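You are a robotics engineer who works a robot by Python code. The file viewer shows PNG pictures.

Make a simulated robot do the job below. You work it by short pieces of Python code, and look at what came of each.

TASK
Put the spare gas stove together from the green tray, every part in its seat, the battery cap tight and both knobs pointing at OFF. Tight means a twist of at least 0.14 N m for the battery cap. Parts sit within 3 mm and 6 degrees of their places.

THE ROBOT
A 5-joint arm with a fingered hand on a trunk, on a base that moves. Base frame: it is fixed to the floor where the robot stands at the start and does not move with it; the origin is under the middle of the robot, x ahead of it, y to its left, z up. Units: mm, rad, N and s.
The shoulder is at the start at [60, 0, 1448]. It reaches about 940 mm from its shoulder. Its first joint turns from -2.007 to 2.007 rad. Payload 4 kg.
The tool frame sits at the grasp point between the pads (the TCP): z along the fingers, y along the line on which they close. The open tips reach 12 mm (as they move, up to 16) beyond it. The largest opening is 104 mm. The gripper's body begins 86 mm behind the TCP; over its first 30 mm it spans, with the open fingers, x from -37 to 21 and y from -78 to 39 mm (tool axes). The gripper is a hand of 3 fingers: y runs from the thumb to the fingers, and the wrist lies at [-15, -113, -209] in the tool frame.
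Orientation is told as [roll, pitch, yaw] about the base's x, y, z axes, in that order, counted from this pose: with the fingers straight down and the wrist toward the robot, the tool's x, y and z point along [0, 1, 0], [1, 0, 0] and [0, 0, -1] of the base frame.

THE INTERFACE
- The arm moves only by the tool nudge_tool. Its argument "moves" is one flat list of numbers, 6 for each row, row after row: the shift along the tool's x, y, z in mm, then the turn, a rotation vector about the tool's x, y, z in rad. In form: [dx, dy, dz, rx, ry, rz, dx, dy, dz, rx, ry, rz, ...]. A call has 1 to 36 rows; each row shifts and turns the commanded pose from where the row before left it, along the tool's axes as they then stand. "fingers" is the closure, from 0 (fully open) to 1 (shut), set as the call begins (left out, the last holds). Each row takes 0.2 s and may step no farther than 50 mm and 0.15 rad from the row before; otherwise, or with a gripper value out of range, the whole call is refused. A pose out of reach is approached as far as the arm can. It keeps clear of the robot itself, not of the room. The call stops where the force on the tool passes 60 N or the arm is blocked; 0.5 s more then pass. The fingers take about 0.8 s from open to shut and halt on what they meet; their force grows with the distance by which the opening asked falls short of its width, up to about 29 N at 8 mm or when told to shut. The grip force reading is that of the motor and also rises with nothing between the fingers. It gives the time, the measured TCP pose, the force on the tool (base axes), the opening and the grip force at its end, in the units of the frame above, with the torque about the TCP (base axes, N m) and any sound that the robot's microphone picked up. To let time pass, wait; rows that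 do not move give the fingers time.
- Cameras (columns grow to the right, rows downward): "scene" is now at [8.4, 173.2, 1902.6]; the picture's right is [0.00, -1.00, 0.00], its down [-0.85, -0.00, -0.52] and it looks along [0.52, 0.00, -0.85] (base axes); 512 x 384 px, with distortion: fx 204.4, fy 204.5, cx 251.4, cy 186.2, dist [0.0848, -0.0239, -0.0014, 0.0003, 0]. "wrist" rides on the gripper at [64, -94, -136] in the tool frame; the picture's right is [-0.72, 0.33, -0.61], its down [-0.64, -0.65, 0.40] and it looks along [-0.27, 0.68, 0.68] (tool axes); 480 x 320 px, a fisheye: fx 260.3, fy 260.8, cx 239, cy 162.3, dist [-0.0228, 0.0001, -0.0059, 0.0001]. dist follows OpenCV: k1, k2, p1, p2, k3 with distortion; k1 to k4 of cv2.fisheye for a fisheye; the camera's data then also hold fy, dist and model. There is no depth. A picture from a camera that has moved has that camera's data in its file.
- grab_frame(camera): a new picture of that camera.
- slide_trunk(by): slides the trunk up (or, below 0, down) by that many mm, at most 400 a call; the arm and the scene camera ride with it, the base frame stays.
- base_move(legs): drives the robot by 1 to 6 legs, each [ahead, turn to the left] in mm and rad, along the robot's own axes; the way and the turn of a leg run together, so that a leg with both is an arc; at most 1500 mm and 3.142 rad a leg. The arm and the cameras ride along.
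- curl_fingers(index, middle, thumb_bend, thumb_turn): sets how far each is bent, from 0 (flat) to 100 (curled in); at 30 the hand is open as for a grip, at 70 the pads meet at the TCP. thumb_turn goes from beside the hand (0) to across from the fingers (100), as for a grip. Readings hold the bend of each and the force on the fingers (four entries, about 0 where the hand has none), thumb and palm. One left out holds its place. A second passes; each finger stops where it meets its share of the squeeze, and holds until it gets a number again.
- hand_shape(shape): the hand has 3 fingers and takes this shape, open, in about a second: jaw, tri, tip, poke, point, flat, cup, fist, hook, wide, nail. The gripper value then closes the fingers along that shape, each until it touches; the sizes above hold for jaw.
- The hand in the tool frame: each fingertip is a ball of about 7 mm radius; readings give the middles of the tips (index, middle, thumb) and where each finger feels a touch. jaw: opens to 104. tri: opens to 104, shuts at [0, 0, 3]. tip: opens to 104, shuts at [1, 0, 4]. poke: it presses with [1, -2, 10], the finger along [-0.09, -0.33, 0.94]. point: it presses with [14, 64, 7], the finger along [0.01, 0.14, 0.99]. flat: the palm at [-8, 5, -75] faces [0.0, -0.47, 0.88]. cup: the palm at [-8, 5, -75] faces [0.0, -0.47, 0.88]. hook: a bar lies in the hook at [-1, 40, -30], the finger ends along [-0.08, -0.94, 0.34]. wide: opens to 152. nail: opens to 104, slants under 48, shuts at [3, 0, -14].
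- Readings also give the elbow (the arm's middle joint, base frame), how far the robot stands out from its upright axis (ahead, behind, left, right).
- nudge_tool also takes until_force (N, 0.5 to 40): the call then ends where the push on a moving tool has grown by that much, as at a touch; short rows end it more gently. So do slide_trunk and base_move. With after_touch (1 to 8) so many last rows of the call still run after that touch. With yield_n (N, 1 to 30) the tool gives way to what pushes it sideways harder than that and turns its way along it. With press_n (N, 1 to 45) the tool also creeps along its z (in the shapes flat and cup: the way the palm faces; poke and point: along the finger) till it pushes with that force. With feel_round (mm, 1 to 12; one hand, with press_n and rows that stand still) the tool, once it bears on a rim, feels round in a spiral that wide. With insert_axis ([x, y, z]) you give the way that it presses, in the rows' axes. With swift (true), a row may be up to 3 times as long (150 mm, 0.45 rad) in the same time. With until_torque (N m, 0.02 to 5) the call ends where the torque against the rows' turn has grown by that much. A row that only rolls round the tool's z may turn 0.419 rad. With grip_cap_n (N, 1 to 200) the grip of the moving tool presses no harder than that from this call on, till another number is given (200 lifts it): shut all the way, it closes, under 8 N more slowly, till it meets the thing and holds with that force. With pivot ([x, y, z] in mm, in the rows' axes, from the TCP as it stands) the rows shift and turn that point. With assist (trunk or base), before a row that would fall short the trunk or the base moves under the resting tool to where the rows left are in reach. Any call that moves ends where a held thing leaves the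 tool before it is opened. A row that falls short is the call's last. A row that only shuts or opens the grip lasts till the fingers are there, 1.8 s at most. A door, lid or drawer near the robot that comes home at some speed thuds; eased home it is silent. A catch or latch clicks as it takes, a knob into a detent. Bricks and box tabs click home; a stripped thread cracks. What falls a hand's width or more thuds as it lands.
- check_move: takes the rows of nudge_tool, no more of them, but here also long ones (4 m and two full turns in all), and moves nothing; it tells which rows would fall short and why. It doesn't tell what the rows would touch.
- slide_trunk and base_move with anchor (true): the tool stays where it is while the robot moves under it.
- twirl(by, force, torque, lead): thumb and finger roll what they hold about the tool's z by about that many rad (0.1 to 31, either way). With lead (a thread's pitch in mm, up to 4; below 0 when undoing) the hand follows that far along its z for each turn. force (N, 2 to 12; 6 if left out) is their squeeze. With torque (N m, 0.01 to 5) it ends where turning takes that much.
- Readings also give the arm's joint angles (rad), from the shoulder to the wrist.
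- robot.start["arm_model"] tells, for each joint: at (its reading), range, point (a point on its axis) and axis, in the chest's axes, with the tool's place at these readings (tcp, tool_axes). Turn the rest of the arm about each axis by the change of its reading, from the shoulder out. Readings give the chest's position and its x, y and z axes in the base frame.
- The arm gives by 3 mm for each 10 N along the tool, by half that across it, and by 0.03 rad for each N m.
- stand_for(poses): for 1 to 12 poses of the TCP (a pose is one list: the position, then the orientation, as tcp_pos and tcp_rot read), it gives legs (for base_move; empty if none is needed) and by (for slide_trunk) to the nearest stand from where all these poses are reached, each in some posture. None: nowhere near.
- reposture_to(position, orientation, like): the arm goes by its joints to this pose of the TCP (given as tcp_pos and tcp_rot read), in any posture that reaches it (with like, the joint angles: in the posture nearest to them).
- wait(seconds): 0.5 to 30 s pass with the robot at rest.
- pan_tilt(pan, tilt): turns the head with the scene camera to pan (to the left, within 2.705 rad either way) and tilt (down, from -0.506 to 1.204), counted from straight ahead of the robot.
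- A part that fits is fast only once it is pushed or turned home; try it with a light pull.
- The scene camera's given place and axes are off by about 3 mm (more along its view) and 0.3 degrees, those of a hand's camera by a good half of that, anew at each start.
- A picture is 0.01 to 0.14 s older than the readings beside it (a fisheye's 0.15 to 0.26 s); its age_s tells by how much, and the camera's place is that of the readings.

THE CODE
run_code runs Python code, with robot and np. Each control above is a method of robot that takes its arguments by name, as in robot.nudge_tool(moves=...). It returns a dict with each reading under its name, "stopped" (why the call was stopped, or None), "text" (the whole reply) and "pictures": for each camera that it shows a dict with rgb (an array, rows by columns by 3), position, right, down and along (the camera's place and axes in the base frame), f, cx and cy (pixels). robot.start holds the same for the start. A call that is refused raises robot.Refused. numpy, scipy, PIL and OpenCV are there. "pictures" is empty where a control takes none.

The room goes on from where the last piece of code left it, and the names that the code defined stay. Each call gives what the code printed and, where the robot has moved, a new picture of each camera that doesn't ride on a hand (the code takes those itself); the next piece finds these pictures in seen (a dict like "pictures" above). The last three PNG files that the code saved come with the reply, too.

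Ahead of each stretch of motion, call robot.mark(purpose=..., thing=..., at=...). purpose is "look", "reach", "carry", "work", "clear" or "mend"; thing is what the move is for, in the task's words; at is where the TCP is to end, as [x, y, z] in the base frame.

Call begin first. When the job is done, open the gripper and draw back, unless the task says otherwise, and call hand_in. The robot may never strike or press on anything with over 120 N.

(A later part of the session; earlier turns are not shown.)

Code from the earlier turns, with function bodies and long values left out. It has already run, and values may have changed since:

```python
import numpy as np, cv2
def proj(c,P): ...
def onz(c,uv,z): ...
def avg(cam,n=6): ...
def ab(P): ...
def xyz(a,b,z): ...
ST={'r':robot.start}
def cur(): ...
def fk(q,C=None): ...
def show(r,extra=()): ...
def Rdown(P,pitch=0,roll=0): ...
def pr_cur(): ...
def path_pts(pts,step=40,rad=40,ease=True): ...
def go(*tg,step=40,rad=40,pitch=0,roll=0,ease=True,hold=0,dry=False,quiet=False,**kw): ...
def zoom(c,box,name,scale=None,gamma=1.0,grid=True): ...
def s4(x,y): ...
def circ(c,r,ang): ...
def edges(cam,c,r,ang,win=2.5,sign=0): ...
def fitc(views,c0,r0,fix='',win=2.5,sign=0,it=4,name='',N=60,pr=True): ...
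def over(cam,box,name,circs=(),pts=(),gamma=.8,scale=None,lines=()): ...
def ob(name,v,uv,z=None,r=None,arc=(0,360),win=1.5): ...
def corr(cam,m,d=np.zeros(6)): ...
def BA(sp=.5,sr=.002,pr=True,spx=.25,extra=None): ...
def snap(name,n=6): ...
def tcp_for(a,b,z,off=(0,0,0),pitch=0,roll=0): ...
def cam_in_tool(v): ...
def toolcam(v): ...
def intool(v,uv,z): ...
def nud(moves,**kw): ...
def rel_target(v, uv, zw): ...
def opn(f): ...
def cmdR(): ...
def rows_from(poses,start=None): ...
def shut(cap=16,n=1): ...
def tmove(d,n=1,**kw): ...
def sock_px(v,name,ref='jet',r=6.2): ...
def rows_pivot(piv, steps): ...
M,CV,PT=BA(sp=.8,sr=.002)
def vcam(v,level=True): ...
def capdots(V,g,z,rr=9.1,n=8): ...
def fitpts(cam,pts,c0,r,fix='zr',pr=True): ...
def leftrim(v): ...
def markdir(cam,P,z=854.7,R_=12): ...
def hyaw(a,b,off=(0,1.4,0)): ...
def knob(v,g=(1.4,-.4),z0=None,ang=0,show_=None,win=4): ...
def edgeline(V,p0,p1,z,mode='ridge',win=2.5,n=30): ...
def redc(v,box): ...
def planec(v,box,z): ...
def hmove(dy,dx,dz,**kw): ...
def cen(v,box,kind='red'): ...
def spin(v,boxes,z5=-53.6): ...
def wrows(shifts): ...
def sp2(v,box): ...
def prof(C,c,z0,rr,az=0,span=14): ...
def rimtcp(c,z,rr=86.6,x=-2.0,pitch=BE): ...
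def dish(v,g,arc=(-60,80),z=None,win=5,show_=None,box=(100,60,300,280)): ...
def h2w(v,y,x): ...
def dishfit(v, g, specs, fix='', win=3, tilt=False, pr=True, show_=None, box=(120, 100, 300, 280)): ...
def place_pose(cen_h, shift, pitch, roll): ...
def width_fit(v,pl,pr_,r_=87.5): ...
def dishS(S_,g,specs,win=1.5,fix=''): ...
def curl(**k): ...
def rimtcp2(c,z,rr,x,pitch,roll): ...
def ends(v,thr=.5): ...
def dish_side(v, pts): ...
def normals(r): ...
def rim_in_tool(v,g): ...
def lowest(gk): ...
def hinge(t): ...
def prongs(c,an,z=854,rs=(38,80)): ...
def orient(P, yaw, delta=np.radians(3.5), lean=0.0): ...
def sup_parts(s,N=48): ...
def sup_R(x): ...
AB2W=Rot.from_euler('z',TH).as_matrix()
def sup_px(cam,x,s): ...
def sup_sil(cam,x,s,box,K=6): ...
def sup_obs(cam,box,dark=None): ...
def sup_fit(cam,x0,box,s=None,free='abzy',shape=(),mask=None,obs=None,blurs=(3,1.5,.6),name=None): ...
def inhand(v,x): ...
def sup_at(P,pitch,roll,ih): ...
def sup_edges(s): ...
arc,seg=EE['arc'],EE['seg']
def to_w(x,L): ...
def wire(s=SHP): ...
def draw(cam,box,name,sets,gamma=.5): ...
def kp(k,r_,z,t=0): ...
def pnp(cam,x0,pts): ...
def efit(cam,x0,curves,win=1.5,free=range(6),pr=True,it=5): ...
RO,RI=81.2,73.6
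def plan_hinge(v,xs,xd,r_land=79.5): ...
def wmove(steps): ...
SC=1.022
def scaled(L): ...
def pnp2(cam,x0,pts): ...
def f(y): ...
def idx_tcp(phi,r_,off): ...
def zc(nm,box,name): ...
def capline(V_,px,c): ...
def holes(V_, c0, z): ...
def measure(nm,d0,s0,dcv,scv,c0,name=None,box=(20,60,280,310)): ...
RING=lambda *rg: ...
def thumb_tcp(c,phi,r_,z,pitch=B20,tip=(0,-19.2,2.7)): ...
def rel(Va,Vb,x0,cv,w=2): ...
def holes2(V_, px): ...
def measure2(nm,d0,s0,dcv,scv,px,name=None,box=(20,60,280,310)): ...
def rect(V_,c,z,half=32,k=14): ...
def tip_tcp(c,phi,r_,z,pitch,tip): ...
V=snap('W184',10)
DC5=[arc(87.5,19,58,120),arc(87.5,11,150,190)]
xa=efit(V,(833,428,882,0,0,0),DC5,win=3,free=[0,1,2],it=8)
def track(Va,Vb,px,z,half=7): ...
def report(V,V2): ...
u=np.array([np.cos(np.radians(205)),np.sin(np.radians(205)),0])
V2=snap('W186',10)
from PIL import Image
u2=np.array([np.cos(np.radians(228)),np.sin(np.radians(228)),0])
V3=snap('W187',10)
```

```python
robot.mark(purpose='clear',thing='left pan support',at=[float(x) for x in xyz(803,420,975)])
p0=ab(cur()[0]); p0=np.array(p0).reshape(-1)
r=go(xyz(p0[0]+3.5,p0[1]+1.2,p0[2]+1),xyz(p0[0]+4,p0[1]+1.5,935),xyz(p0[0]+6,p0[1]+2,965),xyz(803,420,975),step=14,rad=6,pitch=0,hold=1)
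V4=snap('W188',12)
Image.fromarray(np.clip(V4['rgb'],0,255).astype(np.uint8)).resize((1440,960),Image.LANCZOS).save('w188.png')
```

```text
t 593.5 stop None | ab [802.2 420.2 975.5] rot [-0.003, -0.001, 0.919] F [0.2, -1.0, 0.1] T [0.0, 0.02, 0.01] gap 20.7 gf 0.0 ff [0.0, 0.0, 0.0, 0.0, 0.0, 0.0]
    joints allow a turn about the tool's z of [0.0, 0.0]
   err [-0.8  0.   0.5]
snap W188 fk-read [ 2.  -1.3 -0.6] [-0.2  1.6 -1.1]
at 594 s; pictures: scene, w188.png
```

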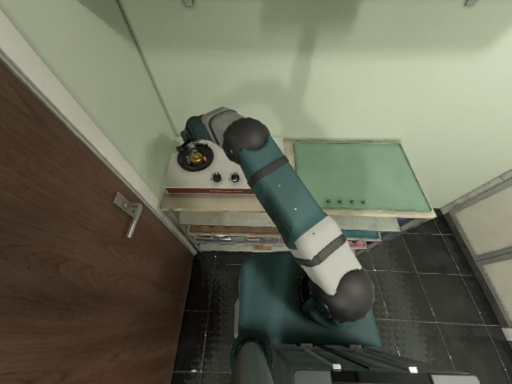

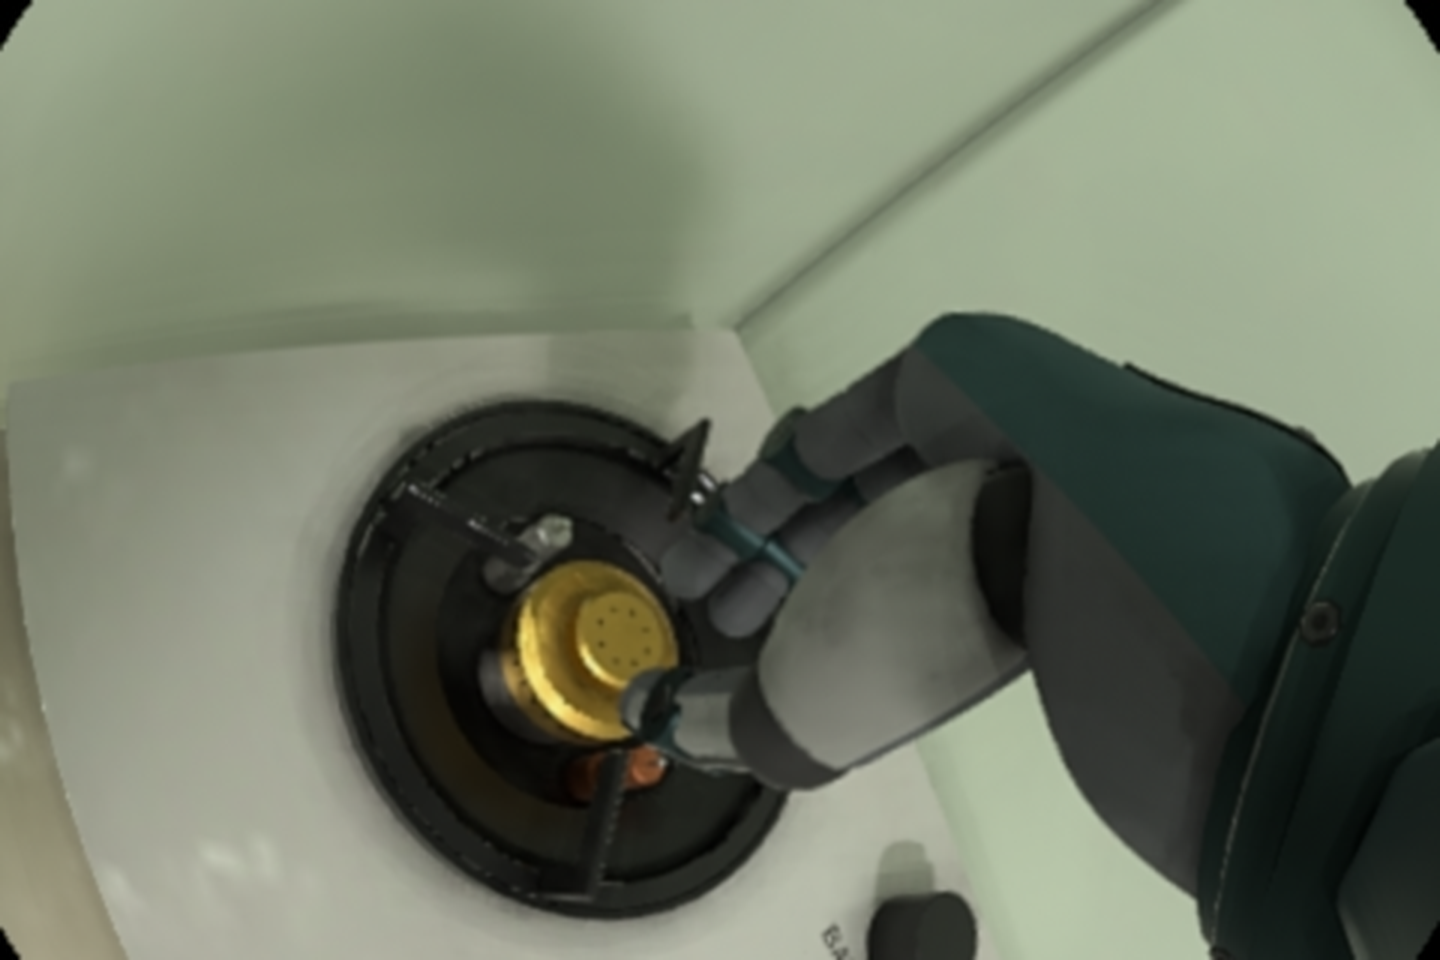

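```python
px=np.array([(615,610),(632,613),(646,630),(648,650),(634,662),(615,660),(601,644),(600,622)])/3.-1/3
V_=CV['W188']
hh=ab(onz(V_,holes2(V_,px),910.5));print(hh.mean(0), np.linalg.norm(hh-hh.mean(0),axis=1).round(1))
d0=np.array([*hh.mean(0)[:2],883.5,0,0,0]); s0=np.array([*hh.mean(0)[:2],896.8,np.radians(136.5),0,0])
draw(V_,(100,120,280,315),'ov.png',[(to_w(s0,wire()*SC),(255,0,255)),(to_w(d0,np.vstack([arc(87.5,19,0,360),arc(87.5,11,100,300)])),(0,255,255))])
zoom(V_,(100,120,280,315),'z.png',gamma=.5)
for a_ in range(0,360,30): print(a_, proj(V_,to_w(d0,arc(87.5,19,a_,a_+1)[:1])).round(0))
print(RI)
```

```text
[833.89  427.896 910.5  ] [ 9.2  9.4  9.2  9.5  8.8 10.4  9.6  9. ]
0 [[260. 193.]]
30 [[239. 162.]]
60 [[209. 140.]]
90 [[173. 135.]]
120 [[138. 150.]]
150 [[116. 189.]]
180 [[120. 242.]]
210 [[153. 287.]]
240 [[199. 305.]]
270 [[238. 294.]]
300 [[262. 266.]]
330 [[268. 230.]]
73.6
at 594 s; pictures: ov.png, z.png
```

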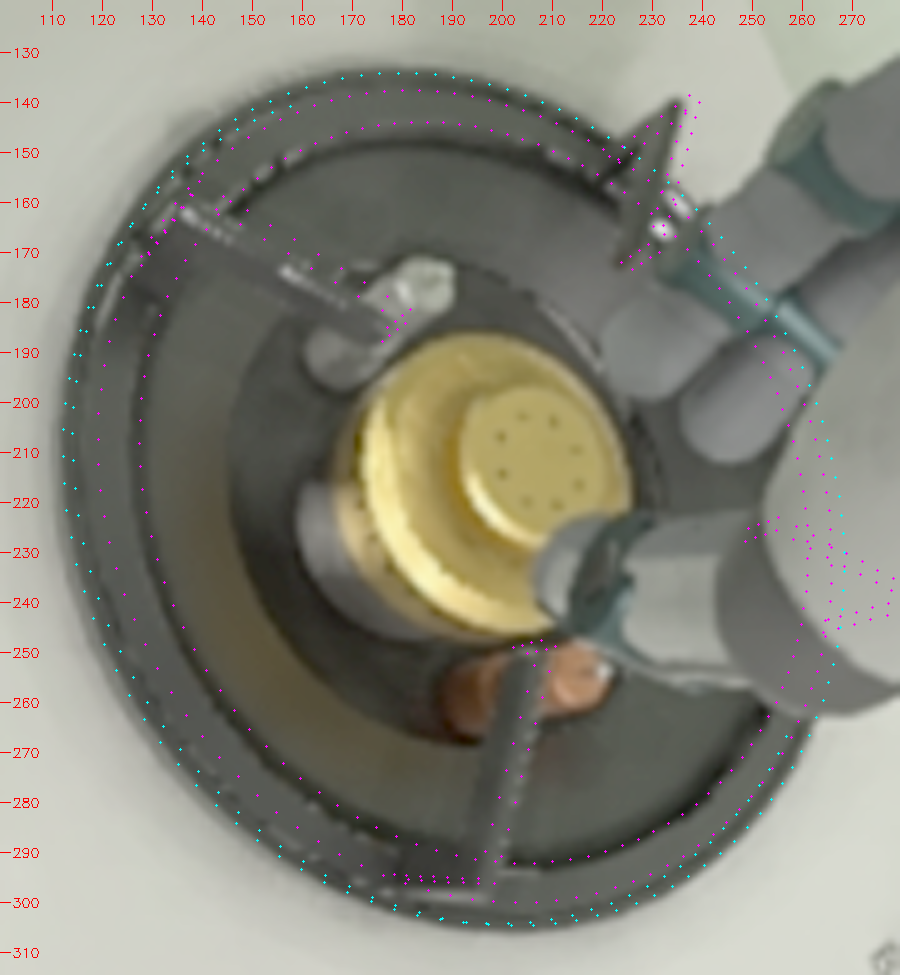

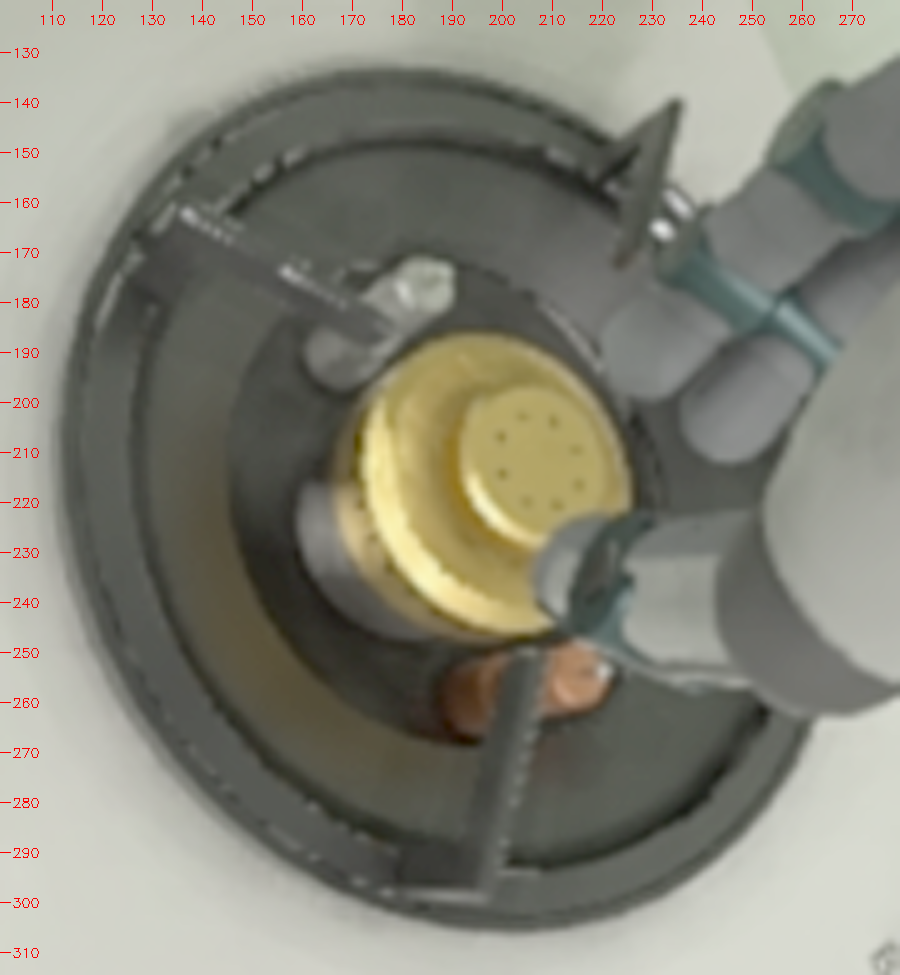

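```python
dcv=[arc(87.5,19,55,115),arc(87.5,11,150,225),arc(87.5,19,255,298)]
scv=RING((-80,-25),(22,70),(105,155))+[scaled(seg(0,(48,1.4,35.3),(77,1.4,35.3))),scaled(seg(1,(46,1.4,35.3),(77,1.4,35.3))),scaled(seg(3,(66,-1.4,35.3),(79,-1.4,35.3),5))]
s0[3]=np.radians(138.5); s0[0]-=1.
draw(V_,(100,120,280,315),'ov0.png',[(to_w(s0,np.vstack(scv)),(255,0,255)),(to_w(d0,np.vstack(dcv)),(0,255,255))])
xd,xs_,hc=measure2('W188',d0,s0,dcv,scv,px,'ov.png',(100,120,280,315))
```

```text
efit [833.33 428.23 885.11] [0. 0. 0.] n 50 of 59 mad 0.29 [np.float64(-0.0), np.float64(0.0), np.float64(0.0)]
efit [833.71 426.34 898.41] [138.2   0.    0. ] n 45 of 75 mad 0.2 [np.float64(-0.1), np.float64(-0.1), np.float64(-0.1), np.float64(-0.1), np.float64(0.0), None]
efit [833.69 426.47 896.91] [138.3   0.8   1. ] n 53 of 75 mad 0.23 [np.float64(0.0), np.float64(-0.1), np.float64(-0.0), np.float64(0.1), np.float64(0.1), None]
W188 cap [832.7 427.8 912.1] [ 9.2  9.3  9.2  9.4  8.7 10.3  9.5  8.9] | dish-cap [0.6 0.4] ring-cap [ 1.  -1.4] free [ 1.  -1.3] yaw 138.2
at 594 s; pictures: ov0.png, ov.png
```

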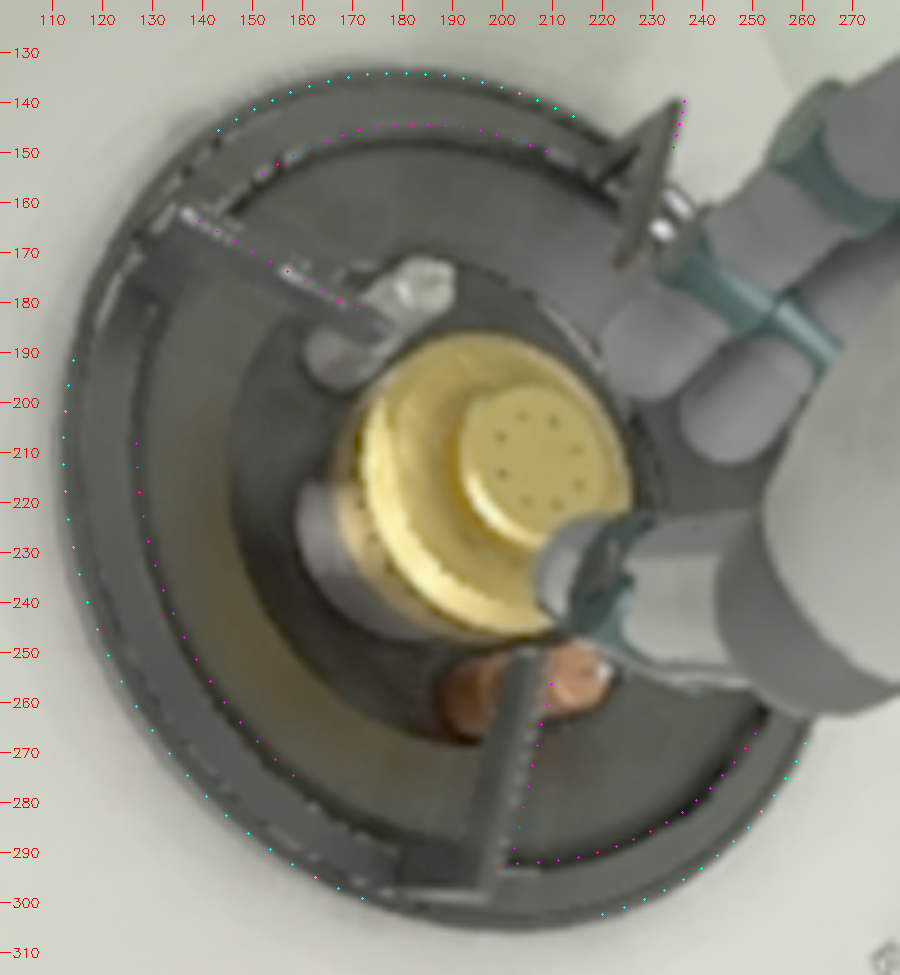

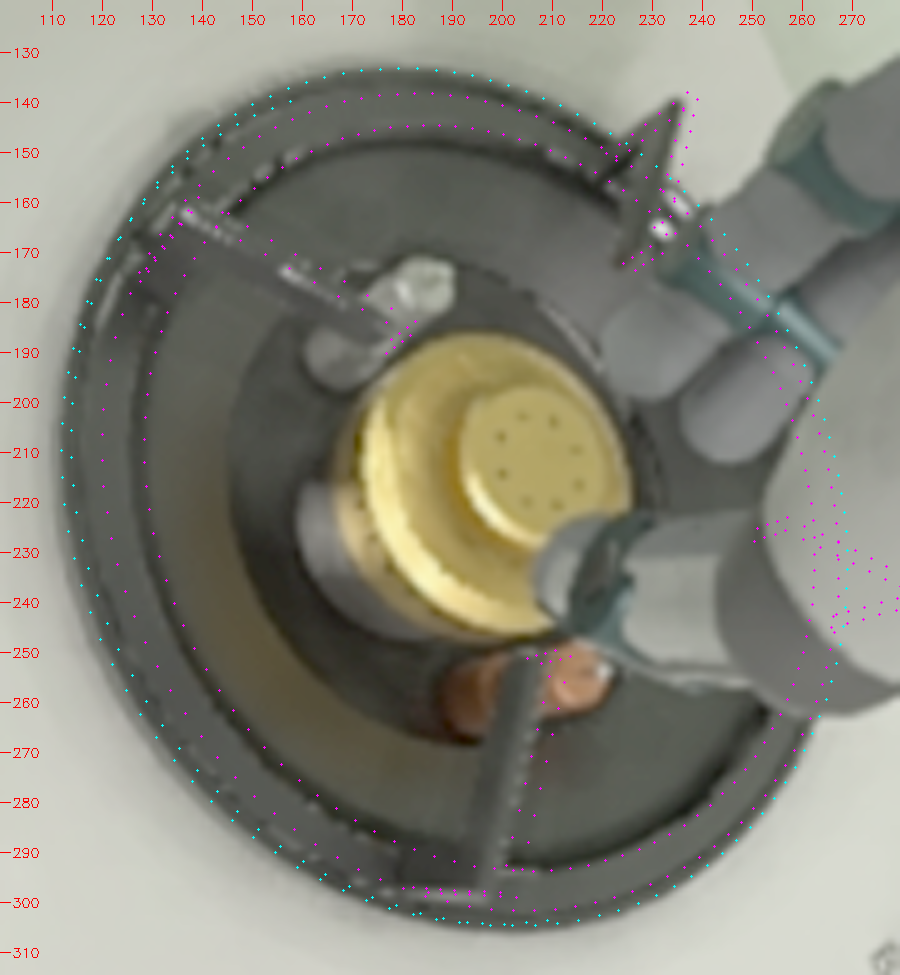

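```python
for tg in [(600,40,1060),(580,120,1060),(560,200,1060)]:
    c=go(xyz(770,400,1020),xyz(*tg),step=45,rad=60,pitch=0,dry=True)
    print(tg,c['text'][:400] if isinstance(c,dict) else c)
print(ST['r']['text'][:1500])
```

```text
(600, 40, 1060) every row is in reach
fingertips at the last pose, as now bent (base frame): [[580.0, 220.0, 1055.0], [587.0, 205.0, 1055.0], [549.0, 200.0, 1056.0]]
(580, 120, 1060) every row is in reach
fingertips at the last pose, as now bent (base frame): [[535.0, 294.0, 1055.0], [545.0, 280.0, 1055.0], [509.0, 268.0, 1056.0]]
(560, 200, 1060) every row is in reach
fingertips at the last pose, as now bent (base frame): [[490.0, 367.0, 1056.0], [502.0, 356.0, 1056.0], [470.0, 336.0, 1057.0]]
time: 593.5
tcp_pos: [651.1, 629.5, 975.5]
tcp_rot: [-0.003, -0.001, 0.919]
contact_force: [0.2, -1.0, 0.1]
wrist_torque: [0.0, 0.02, 0.01]
finger_gap: 20.7
grasp_force: 0.0
shape: jaw
bend: [62.0, 61.0, 62.0, 100.0]
finger forces: [0.0, 0.0, 0.0, 0.0, 0.0, 0.0]
fingertips: [[5.1, 17.5, 3.6], [-11.5, 17.7, 4.5], [-0.3, -18.4, 2.6]]
joint angles: [-0.628, 1.051, 0.0, 1.173, 0.0, 0.272, -0.003]
elbow: [409.0, 288.1, 1370.7]
joints allow a turn about the tool's z of: [0.0, 0.0]
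trunk travel left (down, up): [-747.0, 243.0]
robot x, y, heading: [160.9, 21.9, 0.29]
stands out: [699.0, 286.0, 483.0, 326.0]
chest position: [162.0, 22.8, 1233.9]
chest axes: [[0.959, 0.2835, -0.0001], [-0.2835, 0.959, -0.0002], [0.0, 0.0003, 1.0]]
head pan, tilt: [0.003, 1.021]
at 594 s; pictures: scene
```

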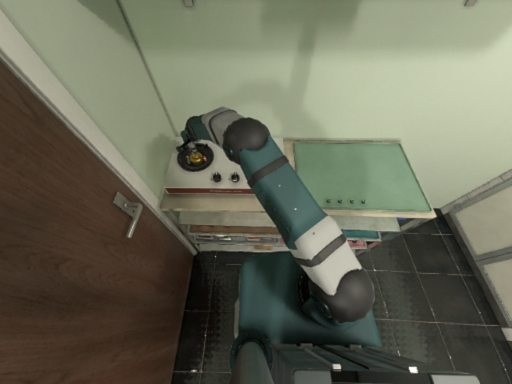

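```python
tg=xyz(600,-20,1060)
print(go(xyz(765,395,1025),tg,step=45,rad=60,pitch=0,dry=True)['text'][:200])
robot.mark(purpose='clear',thing='gas stove',at=[float(x) for x in tg])
r=go(xyz(765,395,1025),tg,step=45,rad=60,pitch=0,fingers=0)
S=avg('scene',12)
zoom(S,(150,115,320,225),'final_scene.png',gamma=.8)
Vf=snap('W189',8)
Image.fromarray(np.clip(Vf['rgb'],0,255).astype(np.uint8)).resize((1440,960),Image.LANCZOS).save('w189.png')
```

```text
every row is in reach
fingertips at the last pose, as now bent (base frame): [[599.0, 160.0, 1055.0], [603.0, 144.0, 1055.0], [566.0, 145.0, 1056.0]]
t 596.9 stop None | ab [ 602.8  -21.1 1059.5] rot [0.0, 0.005, 0.257] F [0.5, 0.5, -0.7] T [0.01, 0.0, 0.01] gap 98.4 gf 0.0 ff [0.0, 0.0, 0.0, 0.0, 0.1, 0.0]
    joints allow a turn about the tool's z of [0.0, 0.0]
   err [ 3.  -0.3 -0.5]
snap W189 fk-read [0.8 0.3 0.5] [-0.7 -2.3 -0.9]
at 597 s; pictures: scene, final_scene.png, w189.png
```

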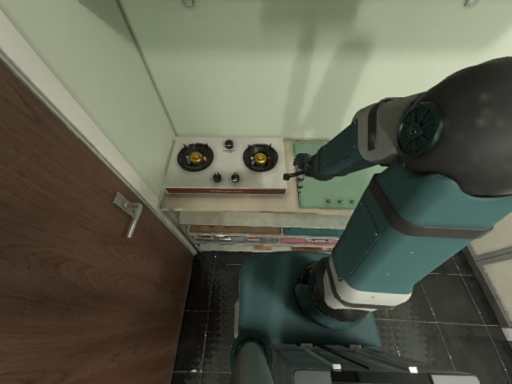

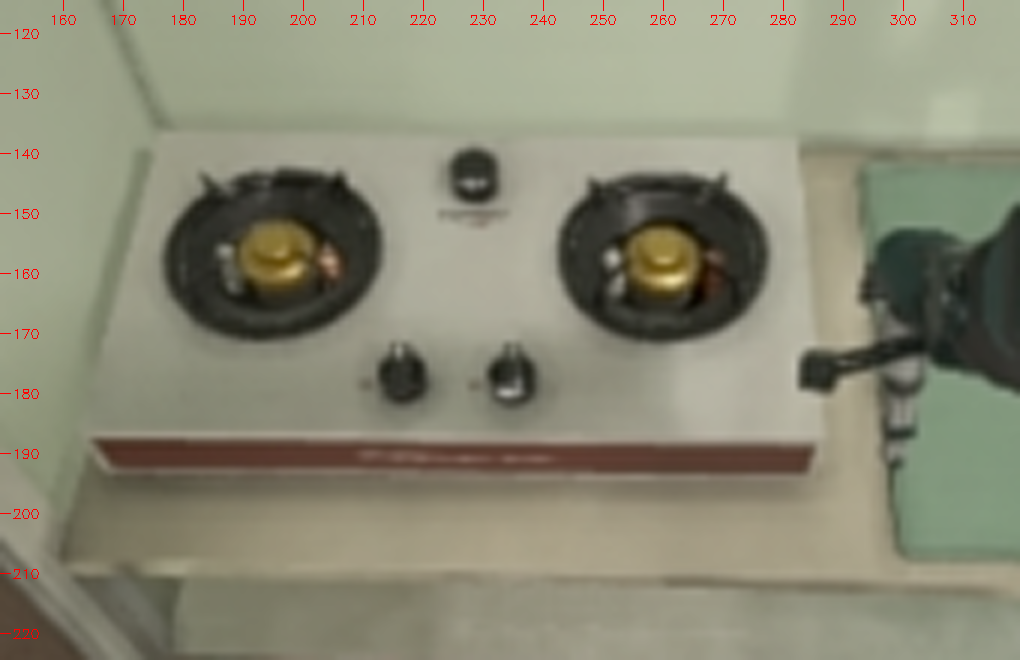

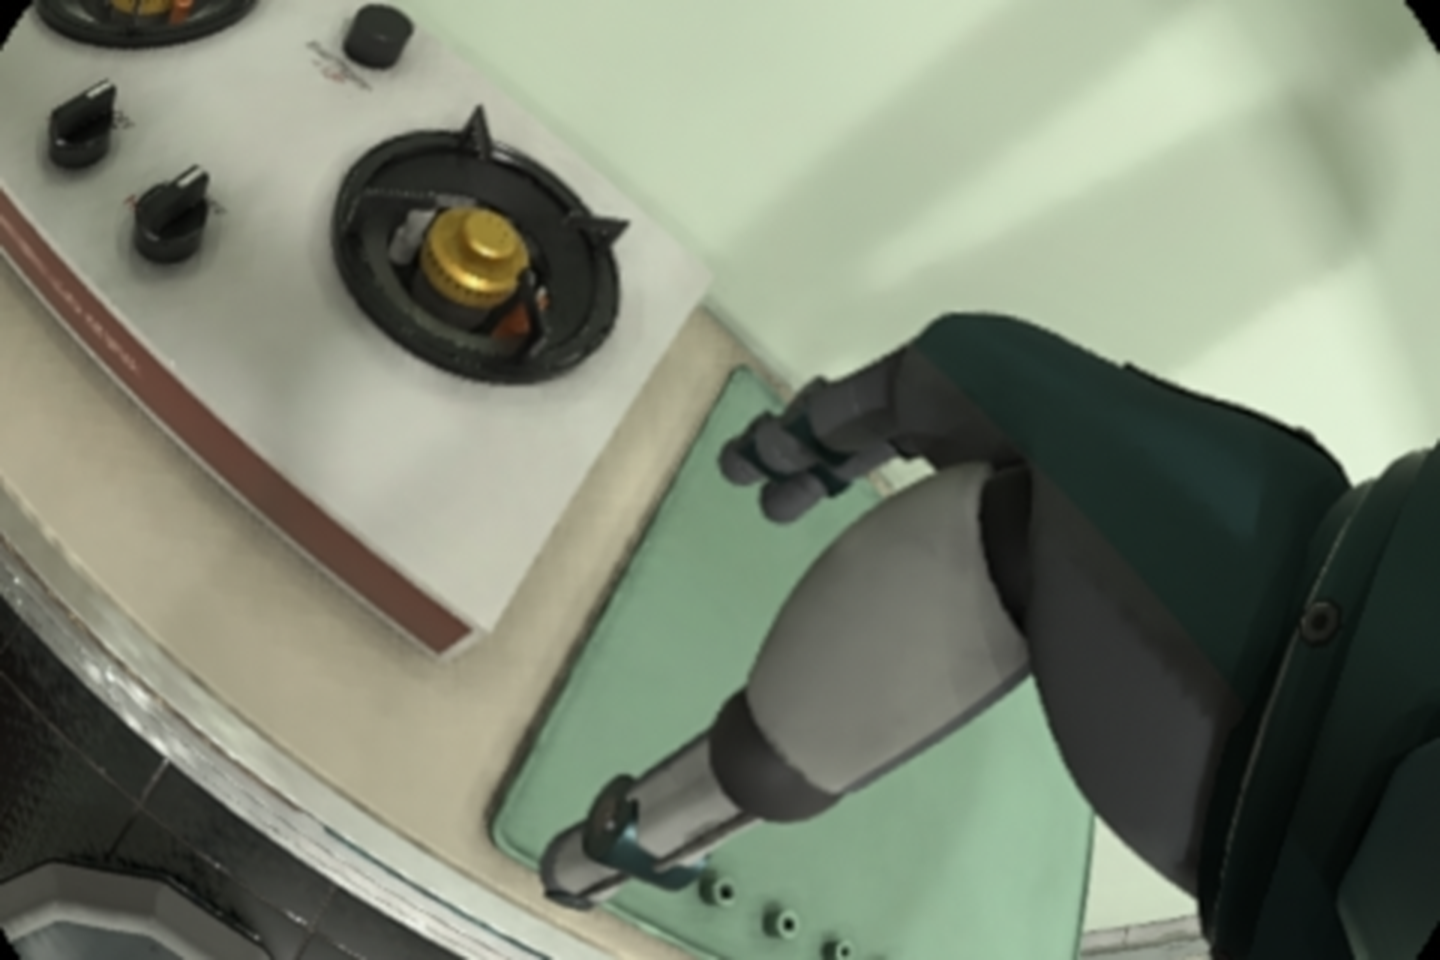

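Request:
hand_in()

```text
Handed in.
```

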